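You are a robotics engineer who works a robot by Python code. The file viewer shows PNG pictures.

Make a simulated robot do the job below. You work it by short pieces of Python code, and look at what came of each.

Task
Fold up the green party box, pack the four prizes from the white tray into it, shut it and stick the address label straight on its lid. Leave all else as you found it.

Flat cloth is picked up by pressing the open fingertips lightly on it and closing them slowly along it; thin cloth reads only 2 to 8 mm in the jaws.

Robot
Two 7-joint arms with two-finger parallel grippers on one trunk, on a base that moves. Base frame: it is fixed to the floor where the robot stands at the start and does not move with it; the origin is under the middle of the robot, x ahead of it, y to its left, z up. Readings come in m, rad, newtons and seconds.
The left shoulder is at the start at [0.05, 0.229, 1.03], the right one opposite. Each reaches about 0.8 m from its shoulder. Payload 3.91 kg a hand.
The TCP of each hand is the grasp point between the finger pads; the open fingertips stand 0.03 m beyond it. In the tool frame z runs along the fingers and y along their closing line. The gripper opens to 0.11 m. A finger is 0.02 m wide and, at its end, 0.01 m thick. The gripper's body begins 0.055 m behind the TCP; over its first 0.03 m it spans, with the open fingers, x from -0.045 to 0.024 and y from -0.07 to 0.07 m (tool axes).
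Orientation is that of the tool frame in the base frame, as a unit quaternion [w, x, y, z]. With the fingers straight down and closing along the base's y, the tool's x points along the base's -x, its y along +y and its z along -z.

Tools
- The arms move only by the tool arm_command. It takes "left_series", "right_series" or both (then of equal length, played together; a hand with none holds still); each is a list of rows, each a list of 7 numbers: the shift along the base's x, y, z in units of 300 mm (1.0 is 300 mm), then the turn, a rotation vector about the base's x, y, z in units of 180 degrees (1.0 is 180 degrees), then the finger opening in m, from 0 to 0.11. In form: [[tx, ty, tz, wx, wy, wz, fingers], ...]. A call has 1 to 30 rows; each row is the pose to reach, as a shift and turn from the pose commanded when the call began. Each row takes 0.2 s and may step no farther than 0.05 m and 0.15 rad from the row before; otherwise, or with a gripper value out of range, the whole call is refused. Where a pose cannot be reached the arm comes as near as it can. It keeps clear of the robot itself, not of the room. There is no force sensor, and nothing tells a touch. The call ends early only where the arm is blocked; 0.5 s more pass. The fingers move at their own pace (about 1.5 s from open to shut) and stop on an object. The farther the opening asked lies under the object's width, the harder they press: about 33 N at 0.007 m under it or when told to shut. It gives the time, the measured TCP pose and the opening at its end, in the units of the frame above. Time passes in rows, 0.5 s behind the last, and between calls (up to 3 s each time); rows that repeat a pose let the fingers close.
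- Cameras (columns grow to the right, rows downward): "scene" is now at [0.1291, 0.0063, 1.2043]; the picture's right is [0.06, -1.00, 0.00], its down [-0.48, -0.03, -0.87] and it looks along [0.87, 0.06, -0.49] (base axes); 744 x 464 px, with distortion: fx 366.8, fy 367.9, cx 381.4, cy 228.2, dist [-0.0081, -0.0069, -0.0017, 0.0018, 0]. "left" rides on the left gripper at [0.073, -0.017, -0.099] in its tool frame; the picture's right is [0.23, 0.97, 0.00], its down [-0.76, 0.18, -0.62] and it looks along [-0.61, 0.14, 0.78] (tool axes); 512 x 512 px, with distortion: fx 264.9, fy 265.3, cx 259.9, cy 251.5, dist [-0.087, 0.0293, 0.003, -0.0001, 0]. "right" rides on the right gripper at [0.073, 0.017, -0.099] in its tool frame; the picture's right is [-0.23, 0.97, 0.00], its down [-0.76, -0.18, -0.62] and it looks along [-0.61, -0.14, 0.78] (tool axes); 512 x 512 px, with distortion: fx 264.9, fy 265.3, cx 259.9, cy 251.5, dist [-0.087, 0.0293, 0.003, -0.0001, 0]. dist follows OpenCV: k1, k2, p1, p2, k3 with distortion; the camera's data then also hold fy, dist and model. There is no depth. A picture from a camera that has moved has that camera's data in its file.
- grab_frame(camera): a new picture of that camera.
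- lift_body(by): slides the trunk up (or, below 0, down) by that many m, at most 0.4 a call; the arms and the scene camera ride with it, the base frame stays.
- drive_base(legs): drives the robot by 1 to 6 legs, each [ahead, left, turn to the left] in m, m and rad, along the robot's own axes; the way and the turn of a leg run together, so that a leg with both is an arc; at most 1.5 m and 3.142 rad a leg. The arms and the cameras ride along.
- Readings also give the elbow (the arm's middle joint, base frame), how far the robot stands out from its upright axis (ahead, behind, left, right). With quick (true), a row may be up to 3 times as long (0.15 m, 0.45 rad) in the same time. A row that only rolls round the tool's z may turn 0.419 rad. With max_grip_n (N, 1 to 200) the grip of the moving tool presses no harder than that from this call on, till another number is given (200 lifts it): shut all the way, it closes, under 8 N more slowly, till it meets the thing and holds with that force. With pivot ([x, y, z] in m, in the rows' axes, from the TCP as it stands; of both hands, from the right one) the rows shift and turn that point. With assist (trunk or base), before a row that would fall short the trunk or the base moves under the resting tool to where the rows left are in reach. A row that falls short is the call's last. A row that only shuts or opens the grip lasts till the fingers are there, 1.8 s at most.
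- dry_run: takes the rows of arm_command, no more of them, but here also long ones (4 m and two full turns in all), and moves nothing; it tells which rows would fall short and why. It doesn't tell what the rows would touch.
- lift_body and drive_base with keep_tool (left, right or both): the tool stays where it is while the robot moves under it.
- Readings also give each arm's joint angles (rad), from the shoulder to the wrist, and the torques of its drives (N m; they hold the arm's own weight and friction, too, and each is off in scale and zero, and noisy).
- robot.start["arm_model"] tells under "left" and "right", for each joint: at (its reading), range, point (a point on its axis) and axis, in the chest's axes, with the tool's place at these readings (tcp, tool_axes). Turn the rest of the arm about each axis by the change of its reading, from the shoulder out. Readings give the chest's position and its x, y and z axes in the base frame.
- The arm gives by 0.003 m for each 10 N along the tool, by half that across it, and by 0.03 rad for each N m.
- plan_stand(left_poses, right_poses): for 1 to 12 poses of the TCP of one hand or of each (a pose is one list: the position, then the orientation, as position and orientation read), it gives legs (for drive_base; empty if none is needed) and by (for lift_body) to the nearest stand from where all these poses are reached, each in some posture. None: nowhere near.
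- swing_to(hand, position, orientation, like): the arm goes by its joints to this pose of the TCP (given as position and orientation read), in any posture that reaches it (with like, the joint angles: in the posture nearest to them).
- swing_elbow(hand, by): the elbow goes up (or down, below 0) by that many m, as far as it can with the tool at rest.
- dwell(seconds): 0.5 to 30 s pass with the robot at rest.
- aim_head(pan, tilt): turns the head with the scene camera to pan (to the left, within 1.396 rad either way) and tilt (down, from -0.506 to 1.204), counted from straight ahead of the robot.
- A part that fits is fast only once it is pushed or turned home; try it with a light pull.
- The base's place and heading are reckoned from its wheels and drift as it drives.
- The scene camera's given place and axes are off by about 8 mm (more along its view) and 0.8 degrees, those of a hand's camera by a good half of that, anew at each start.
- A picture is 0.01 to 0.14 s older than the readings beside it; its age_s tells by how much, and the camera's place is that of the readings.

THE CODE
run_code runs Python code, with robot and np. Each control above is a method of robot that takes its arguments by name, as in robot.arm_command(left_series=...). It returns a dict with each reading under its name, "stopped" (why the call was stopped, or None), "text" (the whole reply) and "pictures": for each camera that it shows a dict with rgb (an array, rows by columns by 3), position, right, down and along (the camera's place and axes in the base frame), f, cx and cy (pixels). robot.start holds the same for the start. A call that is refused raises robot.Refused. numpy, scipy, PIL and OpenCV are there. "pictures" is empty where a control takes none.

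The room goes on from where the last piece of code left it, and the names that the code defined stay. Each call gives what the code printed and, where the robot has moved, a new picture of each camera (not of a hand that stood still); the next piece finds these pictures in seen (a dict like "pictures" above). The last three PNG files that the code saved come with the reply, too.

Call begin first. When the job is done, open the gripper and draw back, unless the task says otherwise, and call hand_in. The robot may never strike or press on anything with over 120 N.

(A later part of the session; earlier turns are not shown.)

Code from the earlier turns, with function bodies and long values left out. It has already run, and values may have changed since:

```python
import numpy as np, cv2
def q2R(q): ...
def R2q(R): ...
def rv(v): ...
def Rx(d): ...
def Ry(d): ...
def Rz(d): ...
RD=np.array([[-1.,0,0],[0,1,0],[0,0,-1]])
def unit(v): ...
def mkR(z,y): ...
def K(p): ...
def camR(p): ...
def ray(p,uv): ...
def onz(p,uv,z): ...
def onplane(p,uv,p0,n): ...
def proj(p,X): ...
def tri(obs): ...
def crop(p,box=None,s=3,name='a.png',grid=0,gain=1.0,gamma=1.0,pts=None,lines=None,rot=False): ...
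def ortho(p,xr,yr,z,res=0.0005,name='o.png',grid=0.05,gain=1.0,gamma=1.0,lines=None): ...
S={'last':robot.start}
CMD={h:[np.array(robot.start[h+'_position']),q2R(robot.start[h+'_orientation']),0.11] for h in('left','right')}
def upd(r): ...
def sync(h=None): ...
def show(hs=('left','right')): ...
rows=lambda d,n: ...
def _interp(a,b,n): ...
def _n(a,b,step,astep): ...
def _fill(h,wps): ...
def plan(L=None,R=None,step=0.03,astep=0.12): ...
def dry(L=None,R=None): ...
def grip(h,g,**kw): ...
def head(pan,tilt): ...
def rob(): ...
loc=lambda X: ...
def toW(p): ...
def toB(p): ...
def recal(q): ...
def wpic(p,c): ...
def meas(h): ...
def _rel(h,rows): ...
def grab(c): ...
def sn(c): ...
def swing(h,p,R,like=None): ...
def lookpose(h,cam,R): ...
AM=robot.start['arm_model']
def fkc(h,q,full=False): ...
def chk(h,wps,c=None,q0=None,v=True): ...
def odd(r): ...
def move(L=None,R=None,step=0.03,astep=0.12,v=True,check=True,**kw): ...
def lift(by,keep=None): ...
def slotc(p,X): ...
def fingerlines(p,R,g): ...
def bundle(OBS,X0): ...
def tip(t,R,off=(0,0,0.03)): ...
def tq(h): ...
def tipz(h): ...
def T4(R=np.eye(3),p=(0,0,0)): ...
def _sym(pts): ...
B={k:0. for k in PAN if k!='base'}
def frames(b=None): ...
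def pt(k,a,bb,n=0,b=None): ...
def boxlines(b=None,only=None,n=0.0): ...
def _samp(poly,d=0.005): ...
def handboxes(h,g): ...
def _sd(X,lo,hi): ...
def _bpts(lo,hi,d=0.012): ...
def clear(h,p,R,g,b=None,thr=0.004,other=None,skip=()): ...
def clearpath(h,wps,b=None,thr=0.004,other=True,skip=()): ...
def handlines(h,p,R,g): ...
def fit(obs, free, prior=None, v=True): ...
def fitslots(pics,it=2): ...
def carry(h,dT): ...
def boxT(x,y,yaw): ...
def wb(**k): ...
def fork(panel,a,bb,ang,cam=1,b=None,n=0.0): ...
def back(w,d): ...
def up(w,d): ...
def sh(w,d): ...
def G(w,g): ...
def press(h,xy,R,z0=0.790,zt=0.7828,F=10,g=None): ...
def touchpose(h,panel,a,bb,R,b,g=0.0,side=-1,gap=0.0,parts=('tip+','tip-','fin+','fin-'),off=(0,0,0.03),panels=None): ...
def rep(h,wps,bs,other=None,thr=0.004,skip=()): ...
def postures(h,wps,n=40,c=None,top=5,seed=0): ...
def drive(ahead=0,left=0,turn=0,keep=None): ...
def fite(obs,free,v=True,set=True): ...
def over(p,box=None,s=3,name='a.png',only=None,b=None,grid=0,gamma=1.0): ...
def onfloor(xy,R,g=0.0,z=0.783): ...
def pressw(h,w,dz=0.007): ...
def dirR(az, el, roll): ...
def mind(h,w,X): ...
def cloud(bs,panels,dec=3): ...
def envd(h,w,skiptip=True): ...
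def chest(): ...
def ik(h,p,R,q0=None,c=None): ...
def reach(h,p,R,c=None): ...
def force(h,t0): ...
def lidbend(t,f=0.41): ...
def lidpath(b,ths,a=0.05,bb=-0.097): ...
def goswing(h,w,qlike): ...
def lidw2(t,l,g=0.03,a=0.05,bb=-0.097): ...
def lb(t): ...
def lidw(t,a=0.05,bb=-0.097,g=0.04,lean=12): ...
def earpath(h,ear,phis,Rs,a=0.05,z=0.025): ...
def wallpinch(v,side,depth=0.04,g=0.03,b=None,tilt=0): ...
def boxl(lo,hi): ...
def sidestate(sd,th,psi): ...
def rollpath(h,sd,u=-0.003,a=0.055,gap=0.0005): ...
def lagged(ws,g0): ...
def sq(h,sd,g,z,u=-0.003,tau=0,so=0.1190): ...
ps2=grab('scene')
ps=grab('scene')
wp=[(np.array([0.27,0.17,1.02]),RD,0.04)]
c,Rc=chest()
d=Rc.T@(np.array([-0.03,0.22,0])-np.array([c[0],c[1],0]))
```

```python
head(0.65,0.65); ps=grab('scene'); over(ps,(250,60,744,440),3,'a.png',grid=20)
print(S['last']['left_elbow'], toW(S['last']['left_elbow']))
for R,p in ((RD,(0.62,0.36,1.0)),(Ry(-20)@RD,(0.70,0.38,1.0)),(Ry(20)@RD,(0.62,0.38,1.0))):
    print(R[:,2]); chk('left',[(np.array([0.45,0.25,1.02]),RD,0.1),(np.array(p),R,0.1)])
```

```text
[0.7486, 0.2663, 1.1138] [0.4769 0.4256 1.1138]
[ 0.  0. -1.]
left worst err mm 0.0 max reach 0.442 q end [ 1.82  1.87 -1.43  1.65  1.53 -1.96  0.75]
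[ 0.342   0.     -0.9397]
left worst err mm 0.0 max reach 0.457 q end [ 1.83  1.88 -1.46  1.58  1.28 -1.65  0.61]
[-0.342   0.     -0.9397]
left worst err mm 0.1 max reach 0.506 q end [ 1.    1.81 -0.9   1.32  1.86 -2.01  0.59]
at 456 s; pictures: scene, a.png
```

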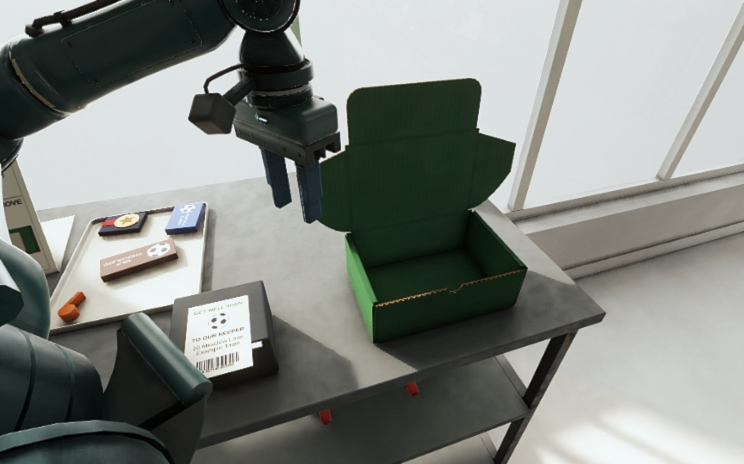

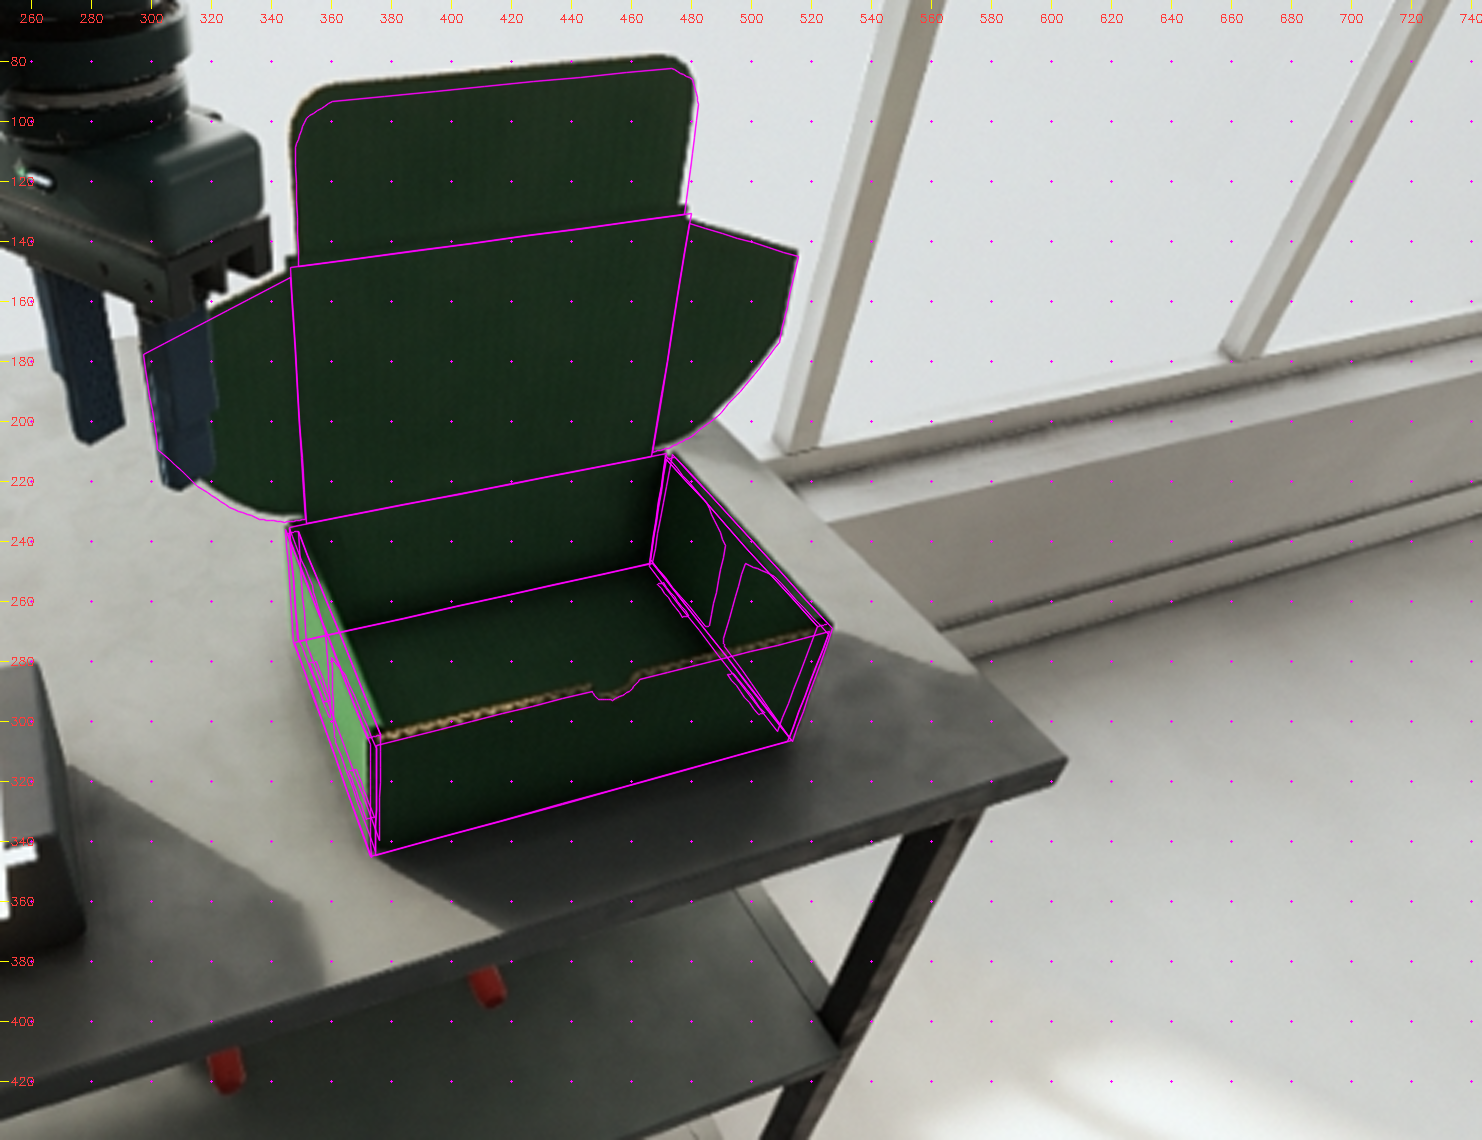

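```python
wp=[(np.array([0.45,0.26,1.02]),RD,0.1),(np.array([0.64,0.40,0.98]),RD,0.11)]
chk('left',wp); move(L=wp); pt1=grab('left'); print(toW(S['last']['left_elbow']))
ortho(pt1,(0.53,0.9),(0.27,0.6),0.795,0.0004,'a.png',0.02)
pt0=grab('scene')
```

```text
left worst err mm 0.0 max reach 0.464 q end [ 1.8   1.91 -1.46  1.55  1.48 -1.9   0.59]
left p [0.6405 0.402  0.9817] err mm [0.5 2.  1.7] rot err [-0.3  0.  -0.1] g 0.1096 q [1.731, 1.916, -1.412, 1.543, 1.51, -1.878, 0.583]
[0.3916 0.5409 1.0806]
at 460 s; pictures: scene, left, a.png
```

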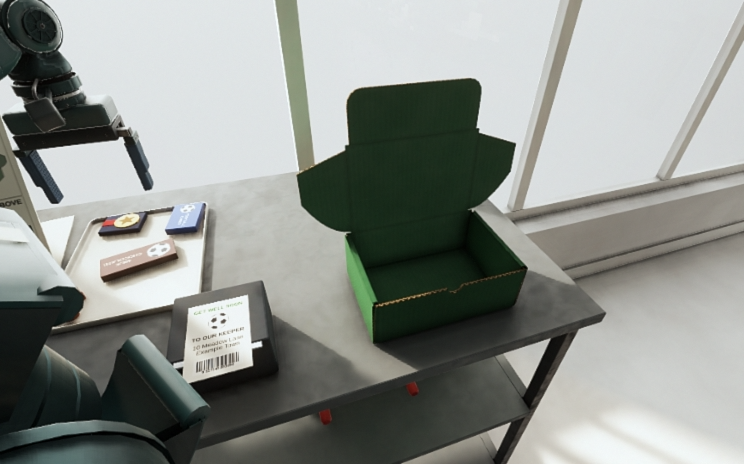

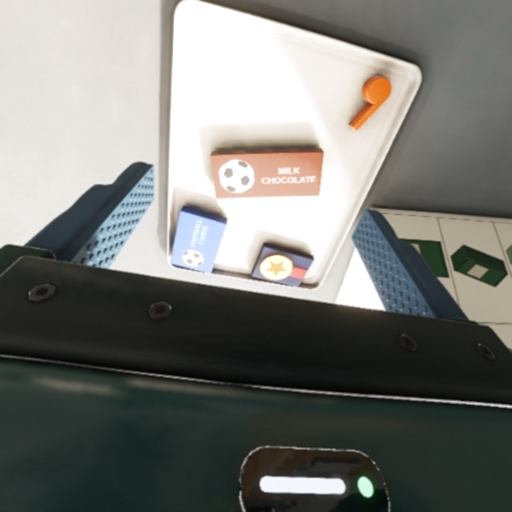

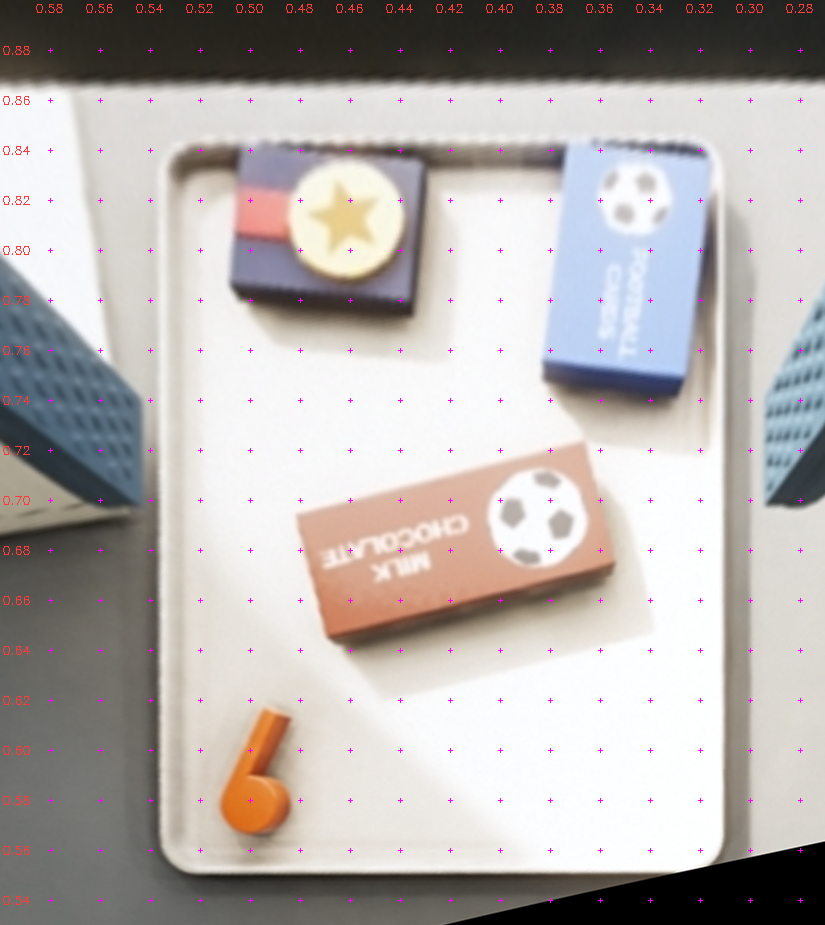

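```python
wp=[(np.array([0.755,0.41,0.92]),RD,0.11)]
chk('left',wp); move(L=wp); pt2=grab('left'); print(toW(S['last']['left_elbow']))
crop(pt2,(90,0,440,280),4,'a.png',grid=20); crop(pt1,(150,40,440,300),4,'b.png',grid=20)
ortho(pt2,(0.62,0.9),(0.27,0.6),0.795,0.0004,'c.png',0.02)
```

```text
left worst err mm 0.1 max reach 0.573 q end [ 1.66  1.57 -1.58  0.84  1.52 -1.63  0.25]
left p [0.7564 0.4111 0.9184] err mm [ 1.4  1.1 -1.6] rot err [-0.3  0.1 -0.1] g 0.1096 q [1.618, 1.562, -1.548, 0.824, 1.527, -1.625, 0.23]
[0.4615 0.4598 1.0908]
at 461 s; pictures: scene, left, a.png, b.png, c.png
```

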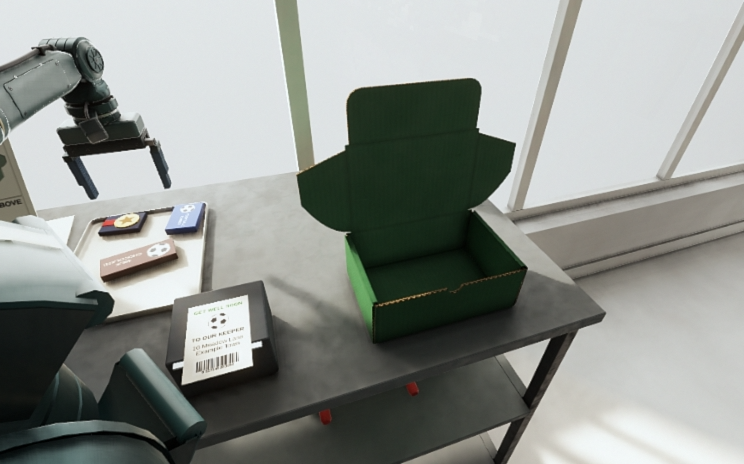

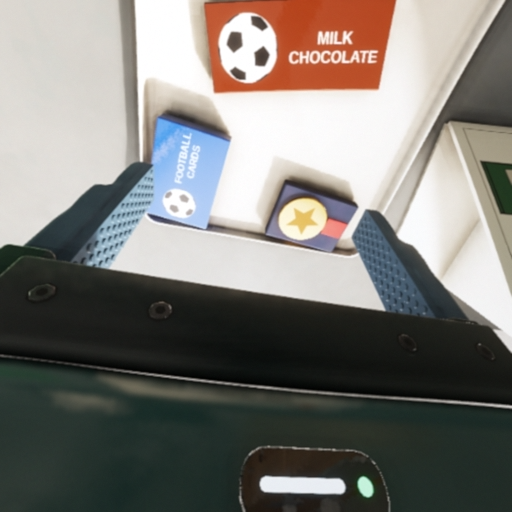

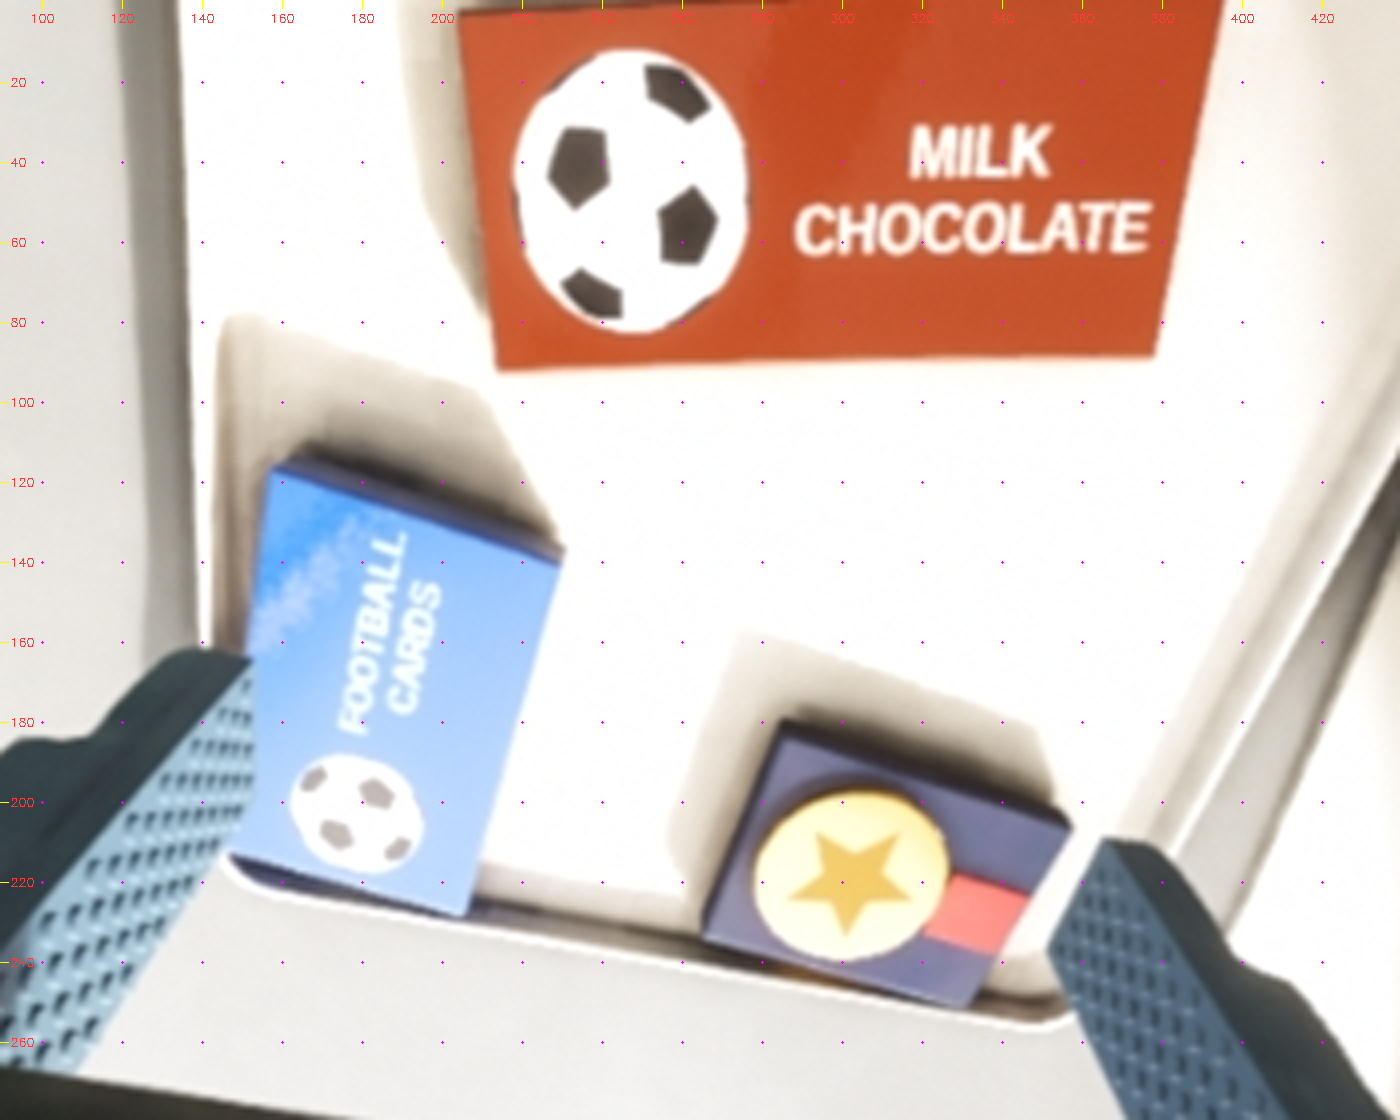

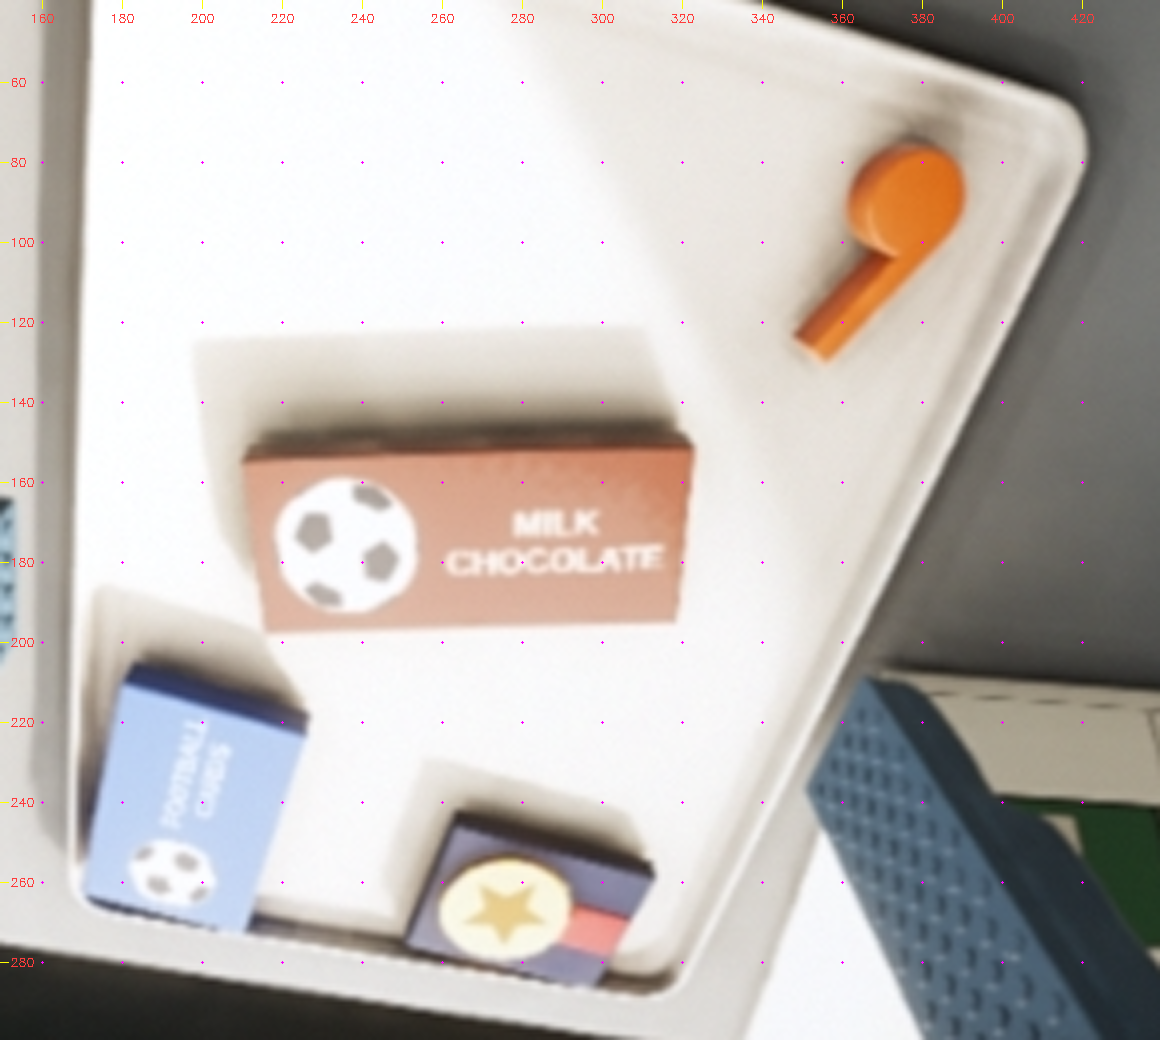

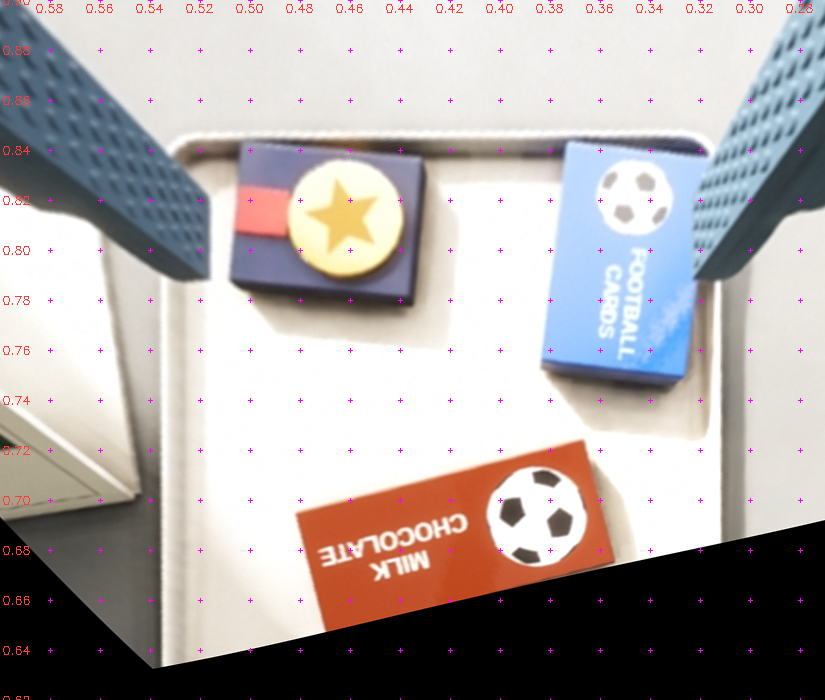

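```python
def T2(a,b):
    X,r=tri([(pt1,a),(pt2,b)]); return np.round(X,4),r
for n,a,b in [('choc',(210.3,154.3),(204,2.5)),('choc',(215.7,197.7),(213.7,92.5)),('choc',(318.5,195),(378.3,88.7)),
  ('card',(180,210),(157,116.3)),('card',(225.2,223.7),(229.7,141)),('card',(171,264),(147,213)),('card',(211.5,272.3),(206,228.5)),
  ('medal',(263.5,245.5),(286,183)),('medal',(313,258),(357.5,206.3)),('medal',(251.5,275.5),(266,234)),('star',(275.5,267),(302,219.5))]:
    print(n,*T2(a,b))
print(onz(pt1,(322.7,151),0.795))
crop(pt0,(50,190,230,330),7,'a.png',grid=10)
Rc1=Rz(-75.6)@RD; Rc2=Rz(104.4)@RD
for Rg in (Rc1,Rc2):
    wps=[(np.array([0.684,0.418,0.92]),Rg,0.075),(np.array([0.684,0.418,0.815]),Rg,0.075),(np.array([0.66,0.38,0.96]),Rg,0.075),(np.array([0.45,0.2,0.98]),RD,0.05),(np.array([0.45,-0.1,0.98]),RD,0.05),(np.array([0.478,-0.105,0.815]),RD,0.05)]
    o=chk('left',wps); Q=np.array([x[2] for x in o]); print(Q.min(0).round(2),Q.max(0).round(2))
print(np.round(AM['left']['range'],2).T)
```

```text
choc [0.6751 0.354  0.7927] [array([-0.,  0.]), array([0.1, 0. ])]
choc [0.7248 0.3662 0.7926] [array([ 0.1, -0. ]), array([-0.2, -0. ])]
choc [0.6946 0.4825 0.7936] [array([0.1, 0.1]), array([-0.2, -0.1])]
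card [0.7496 0.3258 0.7937] [array([ 0.1, -0. ]), array([-0.1,  0. ])]
card [0.7564 0.3829 0.7949] [array([0.6, 0. ]), array([-0.9, -0.1])]
card [0.8366 0.3174 0.7968] [array([ 0.1, -0. ]), array([-0.2,  0.1])]
card [0.8466 0.3737 0.7898] [array([-0.3,  0. ]), array([ 0.5, -0.1])]
medal [0.7831 0.4376 0.7893] [array([0.3, 0.1]), array([-0.4, -0.1])]
medal [0.7904 0.5109 0.788 ] [array([0.3, 0.3]), array([-0.5, -0.4])]
medal [0.8404 0.4329 0.7893] [array([0.3, 0.1]), array([-0.4, -0.1])]
star [0.8145 0.4624 0.792 ] [array([0.3, 0.1]), array([-0.4, -0.2])]
[0.6449 0.4688 0.795 ]
left worst err mm 0.0 max reach 0.567 q end [ 1.4   0.65 -1.56  1.31  1.46 -1.44  1.64]
[ 1.4   0.65 -1.86  0.9   1.46 -1.82 -0.88] [ 1.69  1.89 -1.38  2.28  1.77 -1.29  1.82]
left worst err mm 0.0 max reach 0.569 q end [ 1.41  0.65 -1.59  1.31  1.48 -1.42  1.64]
[ 1.41  0.65 -1.87  0.88  1.48 -1.82  0.38] [ 1.72  1.89 -1.41  2.28  1.77 -1.29  2.43]
[[-1.15 -0.4  -2.57  0.03 -2.86 -2.01 -3.  ]
 [ 2.97  2.57  2.57  2.51  2.86  2.01  3.  ]]
at 461 s; pictures: a.png
```

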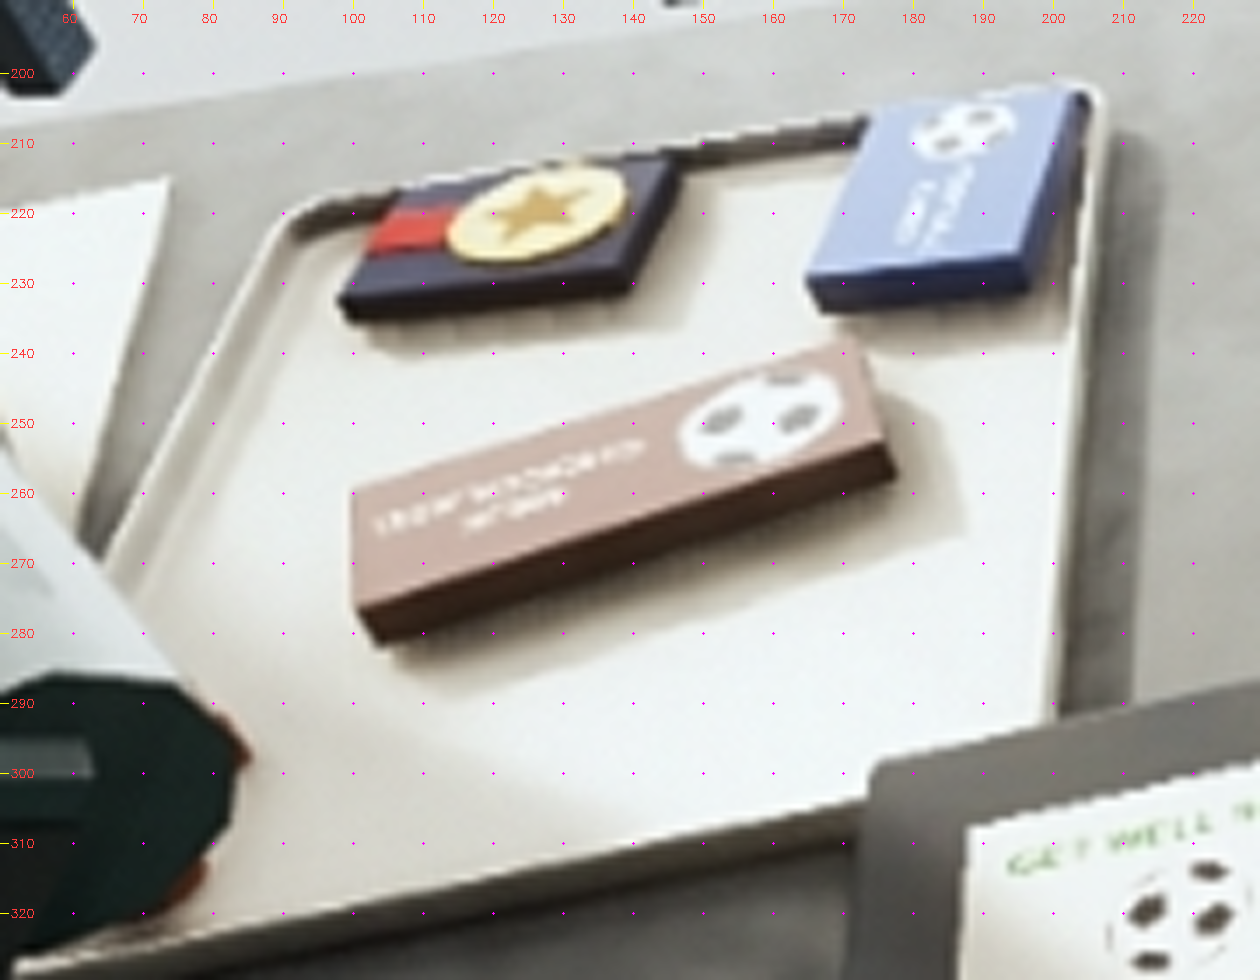

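```python
def rect(c,yaw,l,w,z):
    R=Rz(yaw); return [np.array([c[0],c[1],z])+R@np.array([a*l/2,b*w/2,0]) for a,b in((1,1),(1,-1),(-1,-1),(-1,1),(1,1))]
def goto(h,p,R,g=None,step=0.02,tol=0.0008,**kw):
    # move, then take out the standing error once
    p=np.array(p,float); K_=h[0].upper(); move(**{K_:[(p,R,g)]},step=step,v=False,**kw)
    e=meas(h)[0]-p
    if np.linalg.norm(e)>tol and np.linalg.norm(e)<0.006: move(**{K_:[(p-e,R,g)]},step=step,v=False)
    print(h,'tip',np.round(tipz(h),4),'err',np.round((meas(h)[0]-p)*1000,1),'g',S['last'][h+'_grip_width'])
Rc2=Rz(104.4)@RD
move(L=[(np.array([0.685,0.418,0.91]),Rc2,0.075)],astep=0.14)
goto('left',(0.685,0.418,0.85),Rc2,0.075)
pl=grab('left'); crop(pl,(80,0,440,300),3,'a.png',lines=[rect((0.685,0.418),104.4,0.12,0.05,0.7945)])
```

```text
left p [0.6862 0.4186 0.9095] err mm [ 1.2  0.6 -0.5] rot err [ 0.  -0.2  0. ] g 0.0747 q [1.552, 1.845, -1.511, 1.316, 1.564, -1.609, 2.265]
left tip [0.684  0.4184 0.8206] err [-1.   0.3  0.6] g 0.0747
at 466 s; pictures: scene, left, a.png
```

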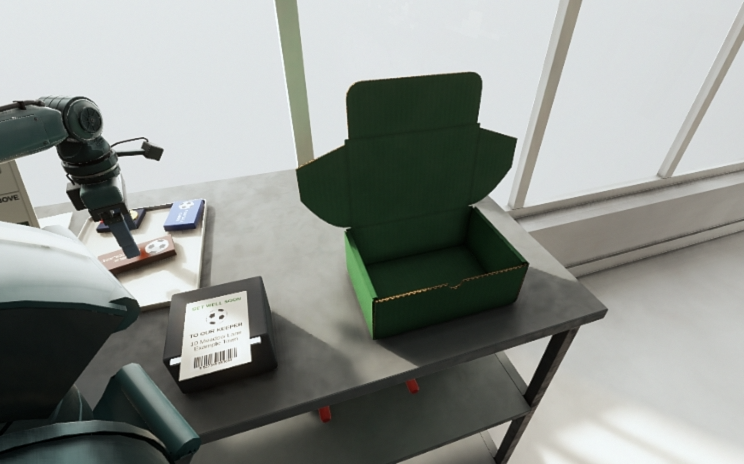

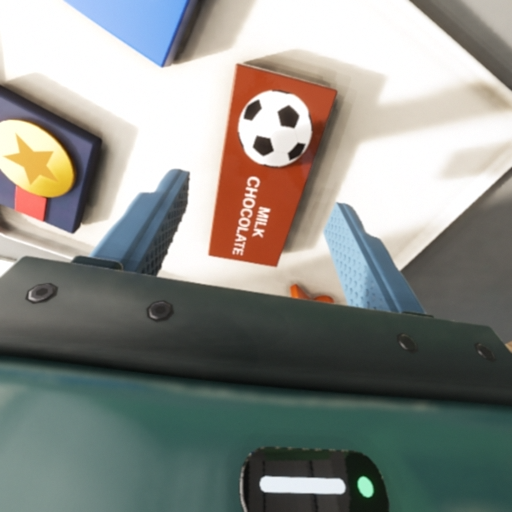

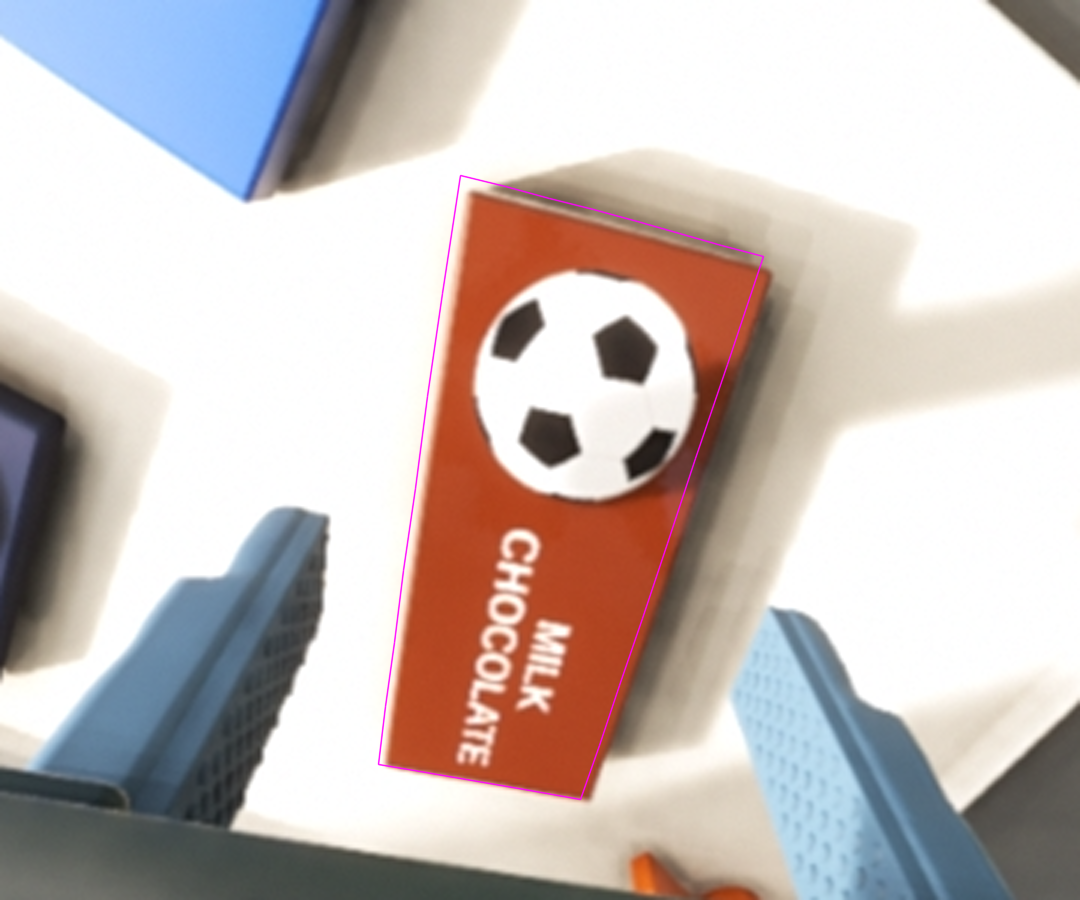

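```python
goto('left',(0.683,0.419,0.815),Rc2,0.075,step=0.012)
grip('left',0.0,max_grip_n=15)
S['zg']=tipz('left')[2]
move(L=[(CMD['left'][0]+[0,0,0.05],None,None)],step=0.015)
pl=grab('left')
```

```text
left tip [0.683  0.4196 0.7856] err [-0.1  0.6  0.6] g 0.0747
left p [0.6828 0.4196 0.8157] err mm [ 1.1  0.2 -0.4] rot err [ 0.2 -0.2 -0.1] g 0.0514 q [1.466, 1.82, -1.765, 1.307, 1.672, -1.292, 2.264]
left p [0.6833 0.4182 0.8671] err mm [ 1.5 -1.1  1. ] rot err [ 0.2 -0.2 -0.1] g 0.0514 q [1.504, 1.854, -1.616, 1.335, 1.611, -1.466, 2.272]
at 471 s; pictures: scene, left
```

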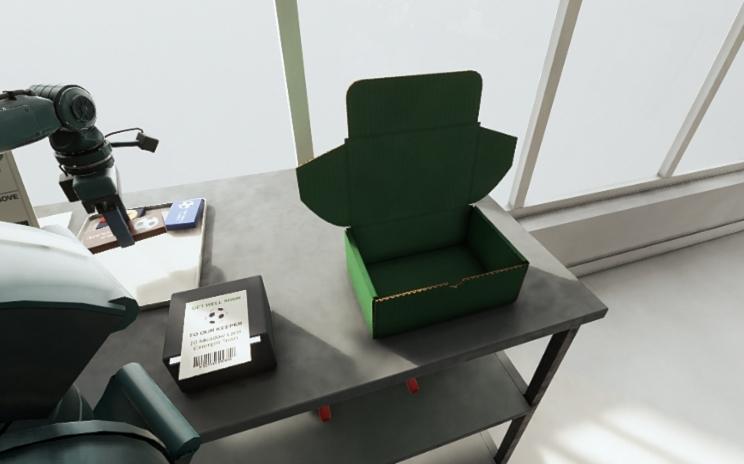

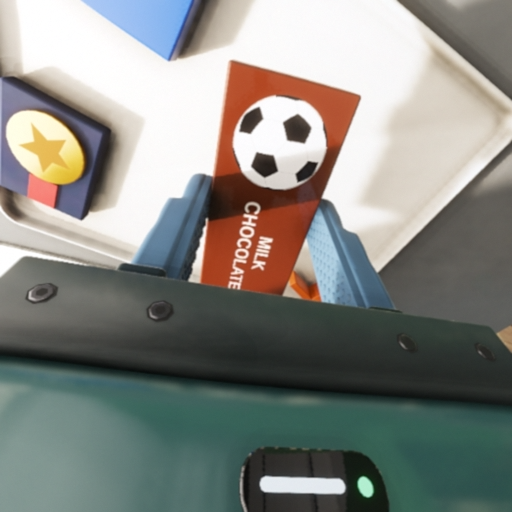

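```python
wp=[(np.array([0.67,0.40,0.96]),Rc2,0.0),(np.array([0.47,0.25,0.98]),Rz(20)@RD,0.0),(np.array([0.44,0.15,0.98]),RD,0.0),(np.array([0.45,-0.09,0.98]),RD,0.0),(np.array([0.475,-0.10,0.93]),RD,0.0)]
chk('left',wp); clearpath('left',[(w[0],w[1],0.052) for w in wp],thr=0.015)
move(L=wp)
pl=grab('left'); over(pl,(0,0,512,300),3,'a.png',gamma=0.6,grid=20); ps=grab('scene'); over(ps,(280,60,560,360),4,'b.png',gamma=0.7,grid=20)
```

```text
left worst err mm 0.0 max reach 0.497 q end [ 1.55  0.68 -1.42  1.38  1.53 -1.71  1.67]
left clear: {}
left p [ 0.4789 -0.0984  0.9329] err mm [3.9 1.6 2.9] rot err [-0.1 -0.1 -0.1] g 0.0514 q [1.604, 0.695, -1.487, 1.382, 1.574, -1.677, 1.658]
at 480 s; pictures: scene, left, a.png, b.png
```

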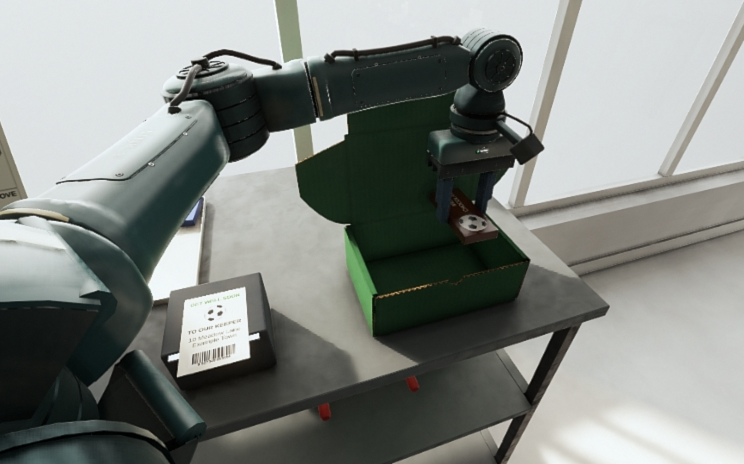

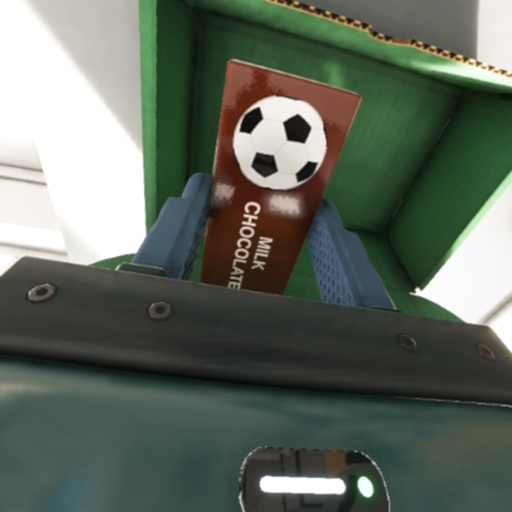

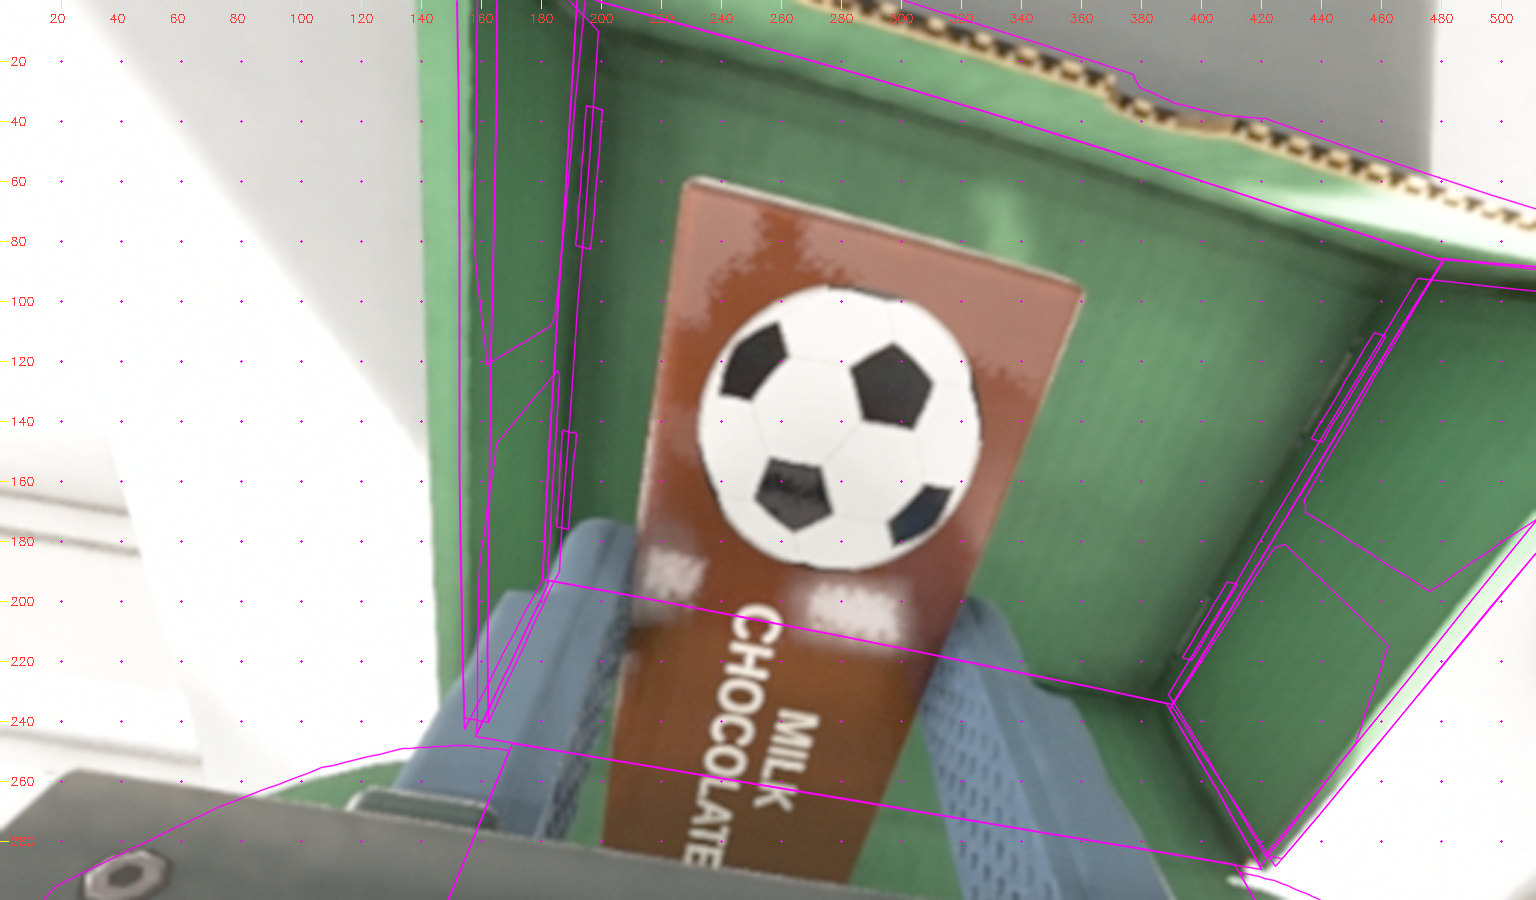

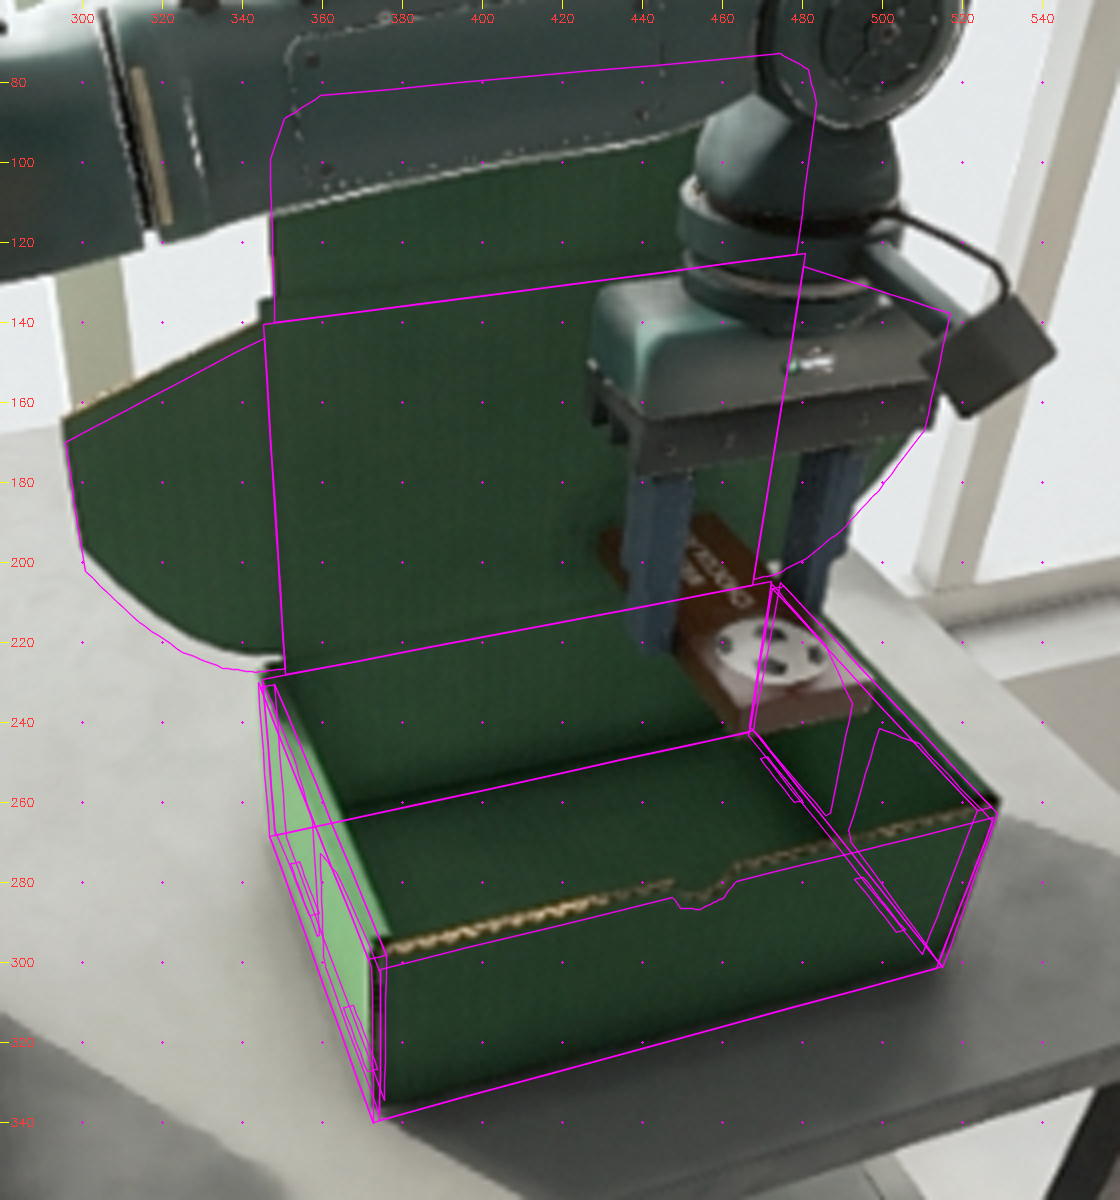

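```python
obs=[(pl,('front',(0.083,0.1),(0.083,-0.1)),(268,0)),(pl,('front',(0.083,0.1),(0.083,-0.1)),(510,73)),(pl,('front',(0.083,0.1),(0.083,-0.1)),(360,25)),
 (pl,('tR',(0.003,0.07),(0.003,-0.07)),(148,2)),(pl,('tR',(0.003,0.07),(0.003,-0.07)),(151,200)),
 (pl,('tL',(0.003,0.07),(0.003,-0.07)),(510,174)),(pl,('tL',(0.003,0.07),(0.003,-0.07)),(440,260)),(pl,('front',0.074,0.0),(389,42))]
fite(obs,['x','y','yaw'])
over(pl,(0,0,512,300),3,'a.png',gamma=0.6)
def inbox(u,v,z): return (frames()['base']@np.array([u,v,0,1]))[:3]*[1,1,0]+[0,0,z]
Rb=Rz(B['yaw'])@RD
print(inbox(0.006,-0.055,0.817), clear('left',inbox(0.006,-0.055,0.817),Rb,0.06,thr=0.012))
```

```text
{'x': 0.473, 'y': -0.053, 'yaw': -0.5648} res [ 1.7 -2.8 -1.  -3.7 -1.6  0.7  0.6 -4.  -2.6]
[ 0.4785 -0.1081  0.817 ] {'tip+:base': 3.0, 'tip-:base': 3.0, 'body:eBR': 8.2, 'fin-:eBR': 11.1, 'body:sR': 5.0, 'body:tR': 5.0, 'fin-:tR': 8.5, 'body:iR': 5.0, 'fin-:iR': 8.5, 'tip+:table': 7.0, 'tip-:table': 7.0}
at 480 s; pictures: a.png
```

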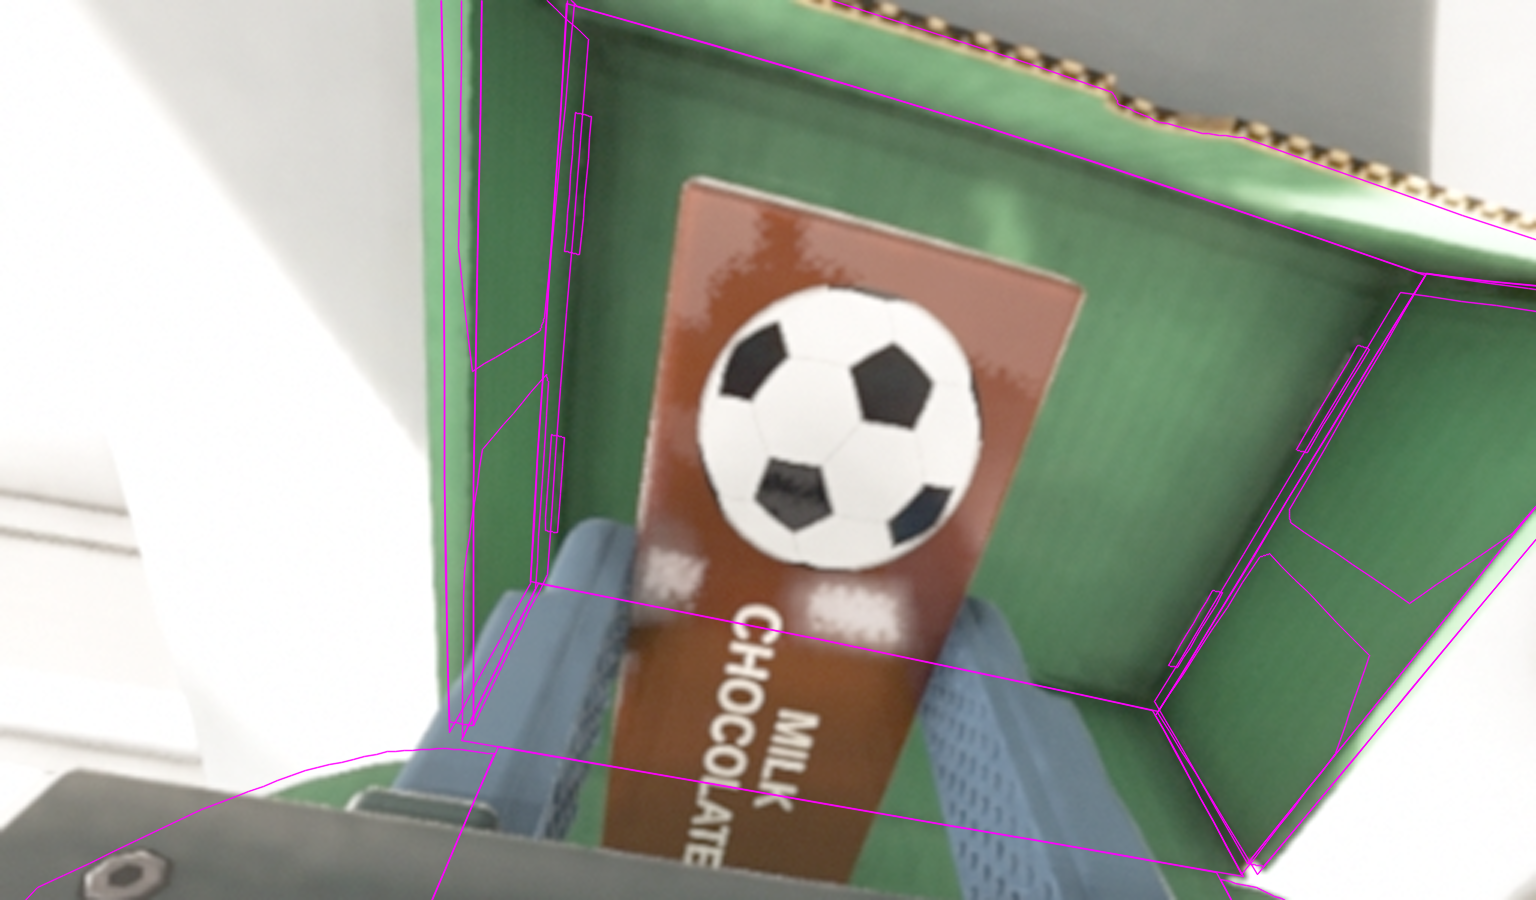

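```python
def putdown(u,v,z,g,R=None,zup=0.95):
    R=Rz(B['yaw'])@RD if R is None else R
    goto('left',inbox(u,v,z+0.015),R,None,step=0.018); t0=tq('left')
    move(L=[(CMD['left'][0]-[0,0,0.015],None,None)],step=0.006); print('F',np.round(force('left',t0),1))
    grip('left',g); S['pp']=grab('left')
    move(L=[(CMD['left'][0]+[0,0,0.03],None,None)],step=0.01,v=False)
    move(L=[(np.r_[CMD['left'][0][:2]-[0.01,0],zup],None,None)],step=0.025)
putdown(0.005,-0.055,0.8172,0.061)
pl=grab('left'); over(pl,(0,0,512,300),2,'a.png',gamma=0.6)
```

```text
left tip [ 0.4783 -0.1081  0.8025] err [ 0.7 -0.1  0.3] g 0.0514
left p [ 0.4786 -0.1094  0.8166] err mm [ 3.2  0.5 -0.4] rot err [ 0.   0.  -0.1] g 0.0514 q [1.415, 0.646, -1.545, 1.311, 1.468, -1.475, 1.63]
F [-0.8 -0.3  0.8]
left p [ 0.4787 -0.1093  0.8164] err mm [ 3.3  0.6 -0.6] rot err [ 0.1 -0.  -0.1] g 0.0615 q [1.415, 0.646, -1.543, 1.312, 1.466, -1.475, 1.63]
left p [ 0.4663 -0.1108  0.9504] err mm [ 0.9 -0.9  0.4] rot err [ 0.1 -0.1 -0.1] g 0.0615 q [1.604, 0.644, -1.438, 1.354, 1.562, -1.724, 1.67]
at 487 s; pictures: scene, left, a.png
```

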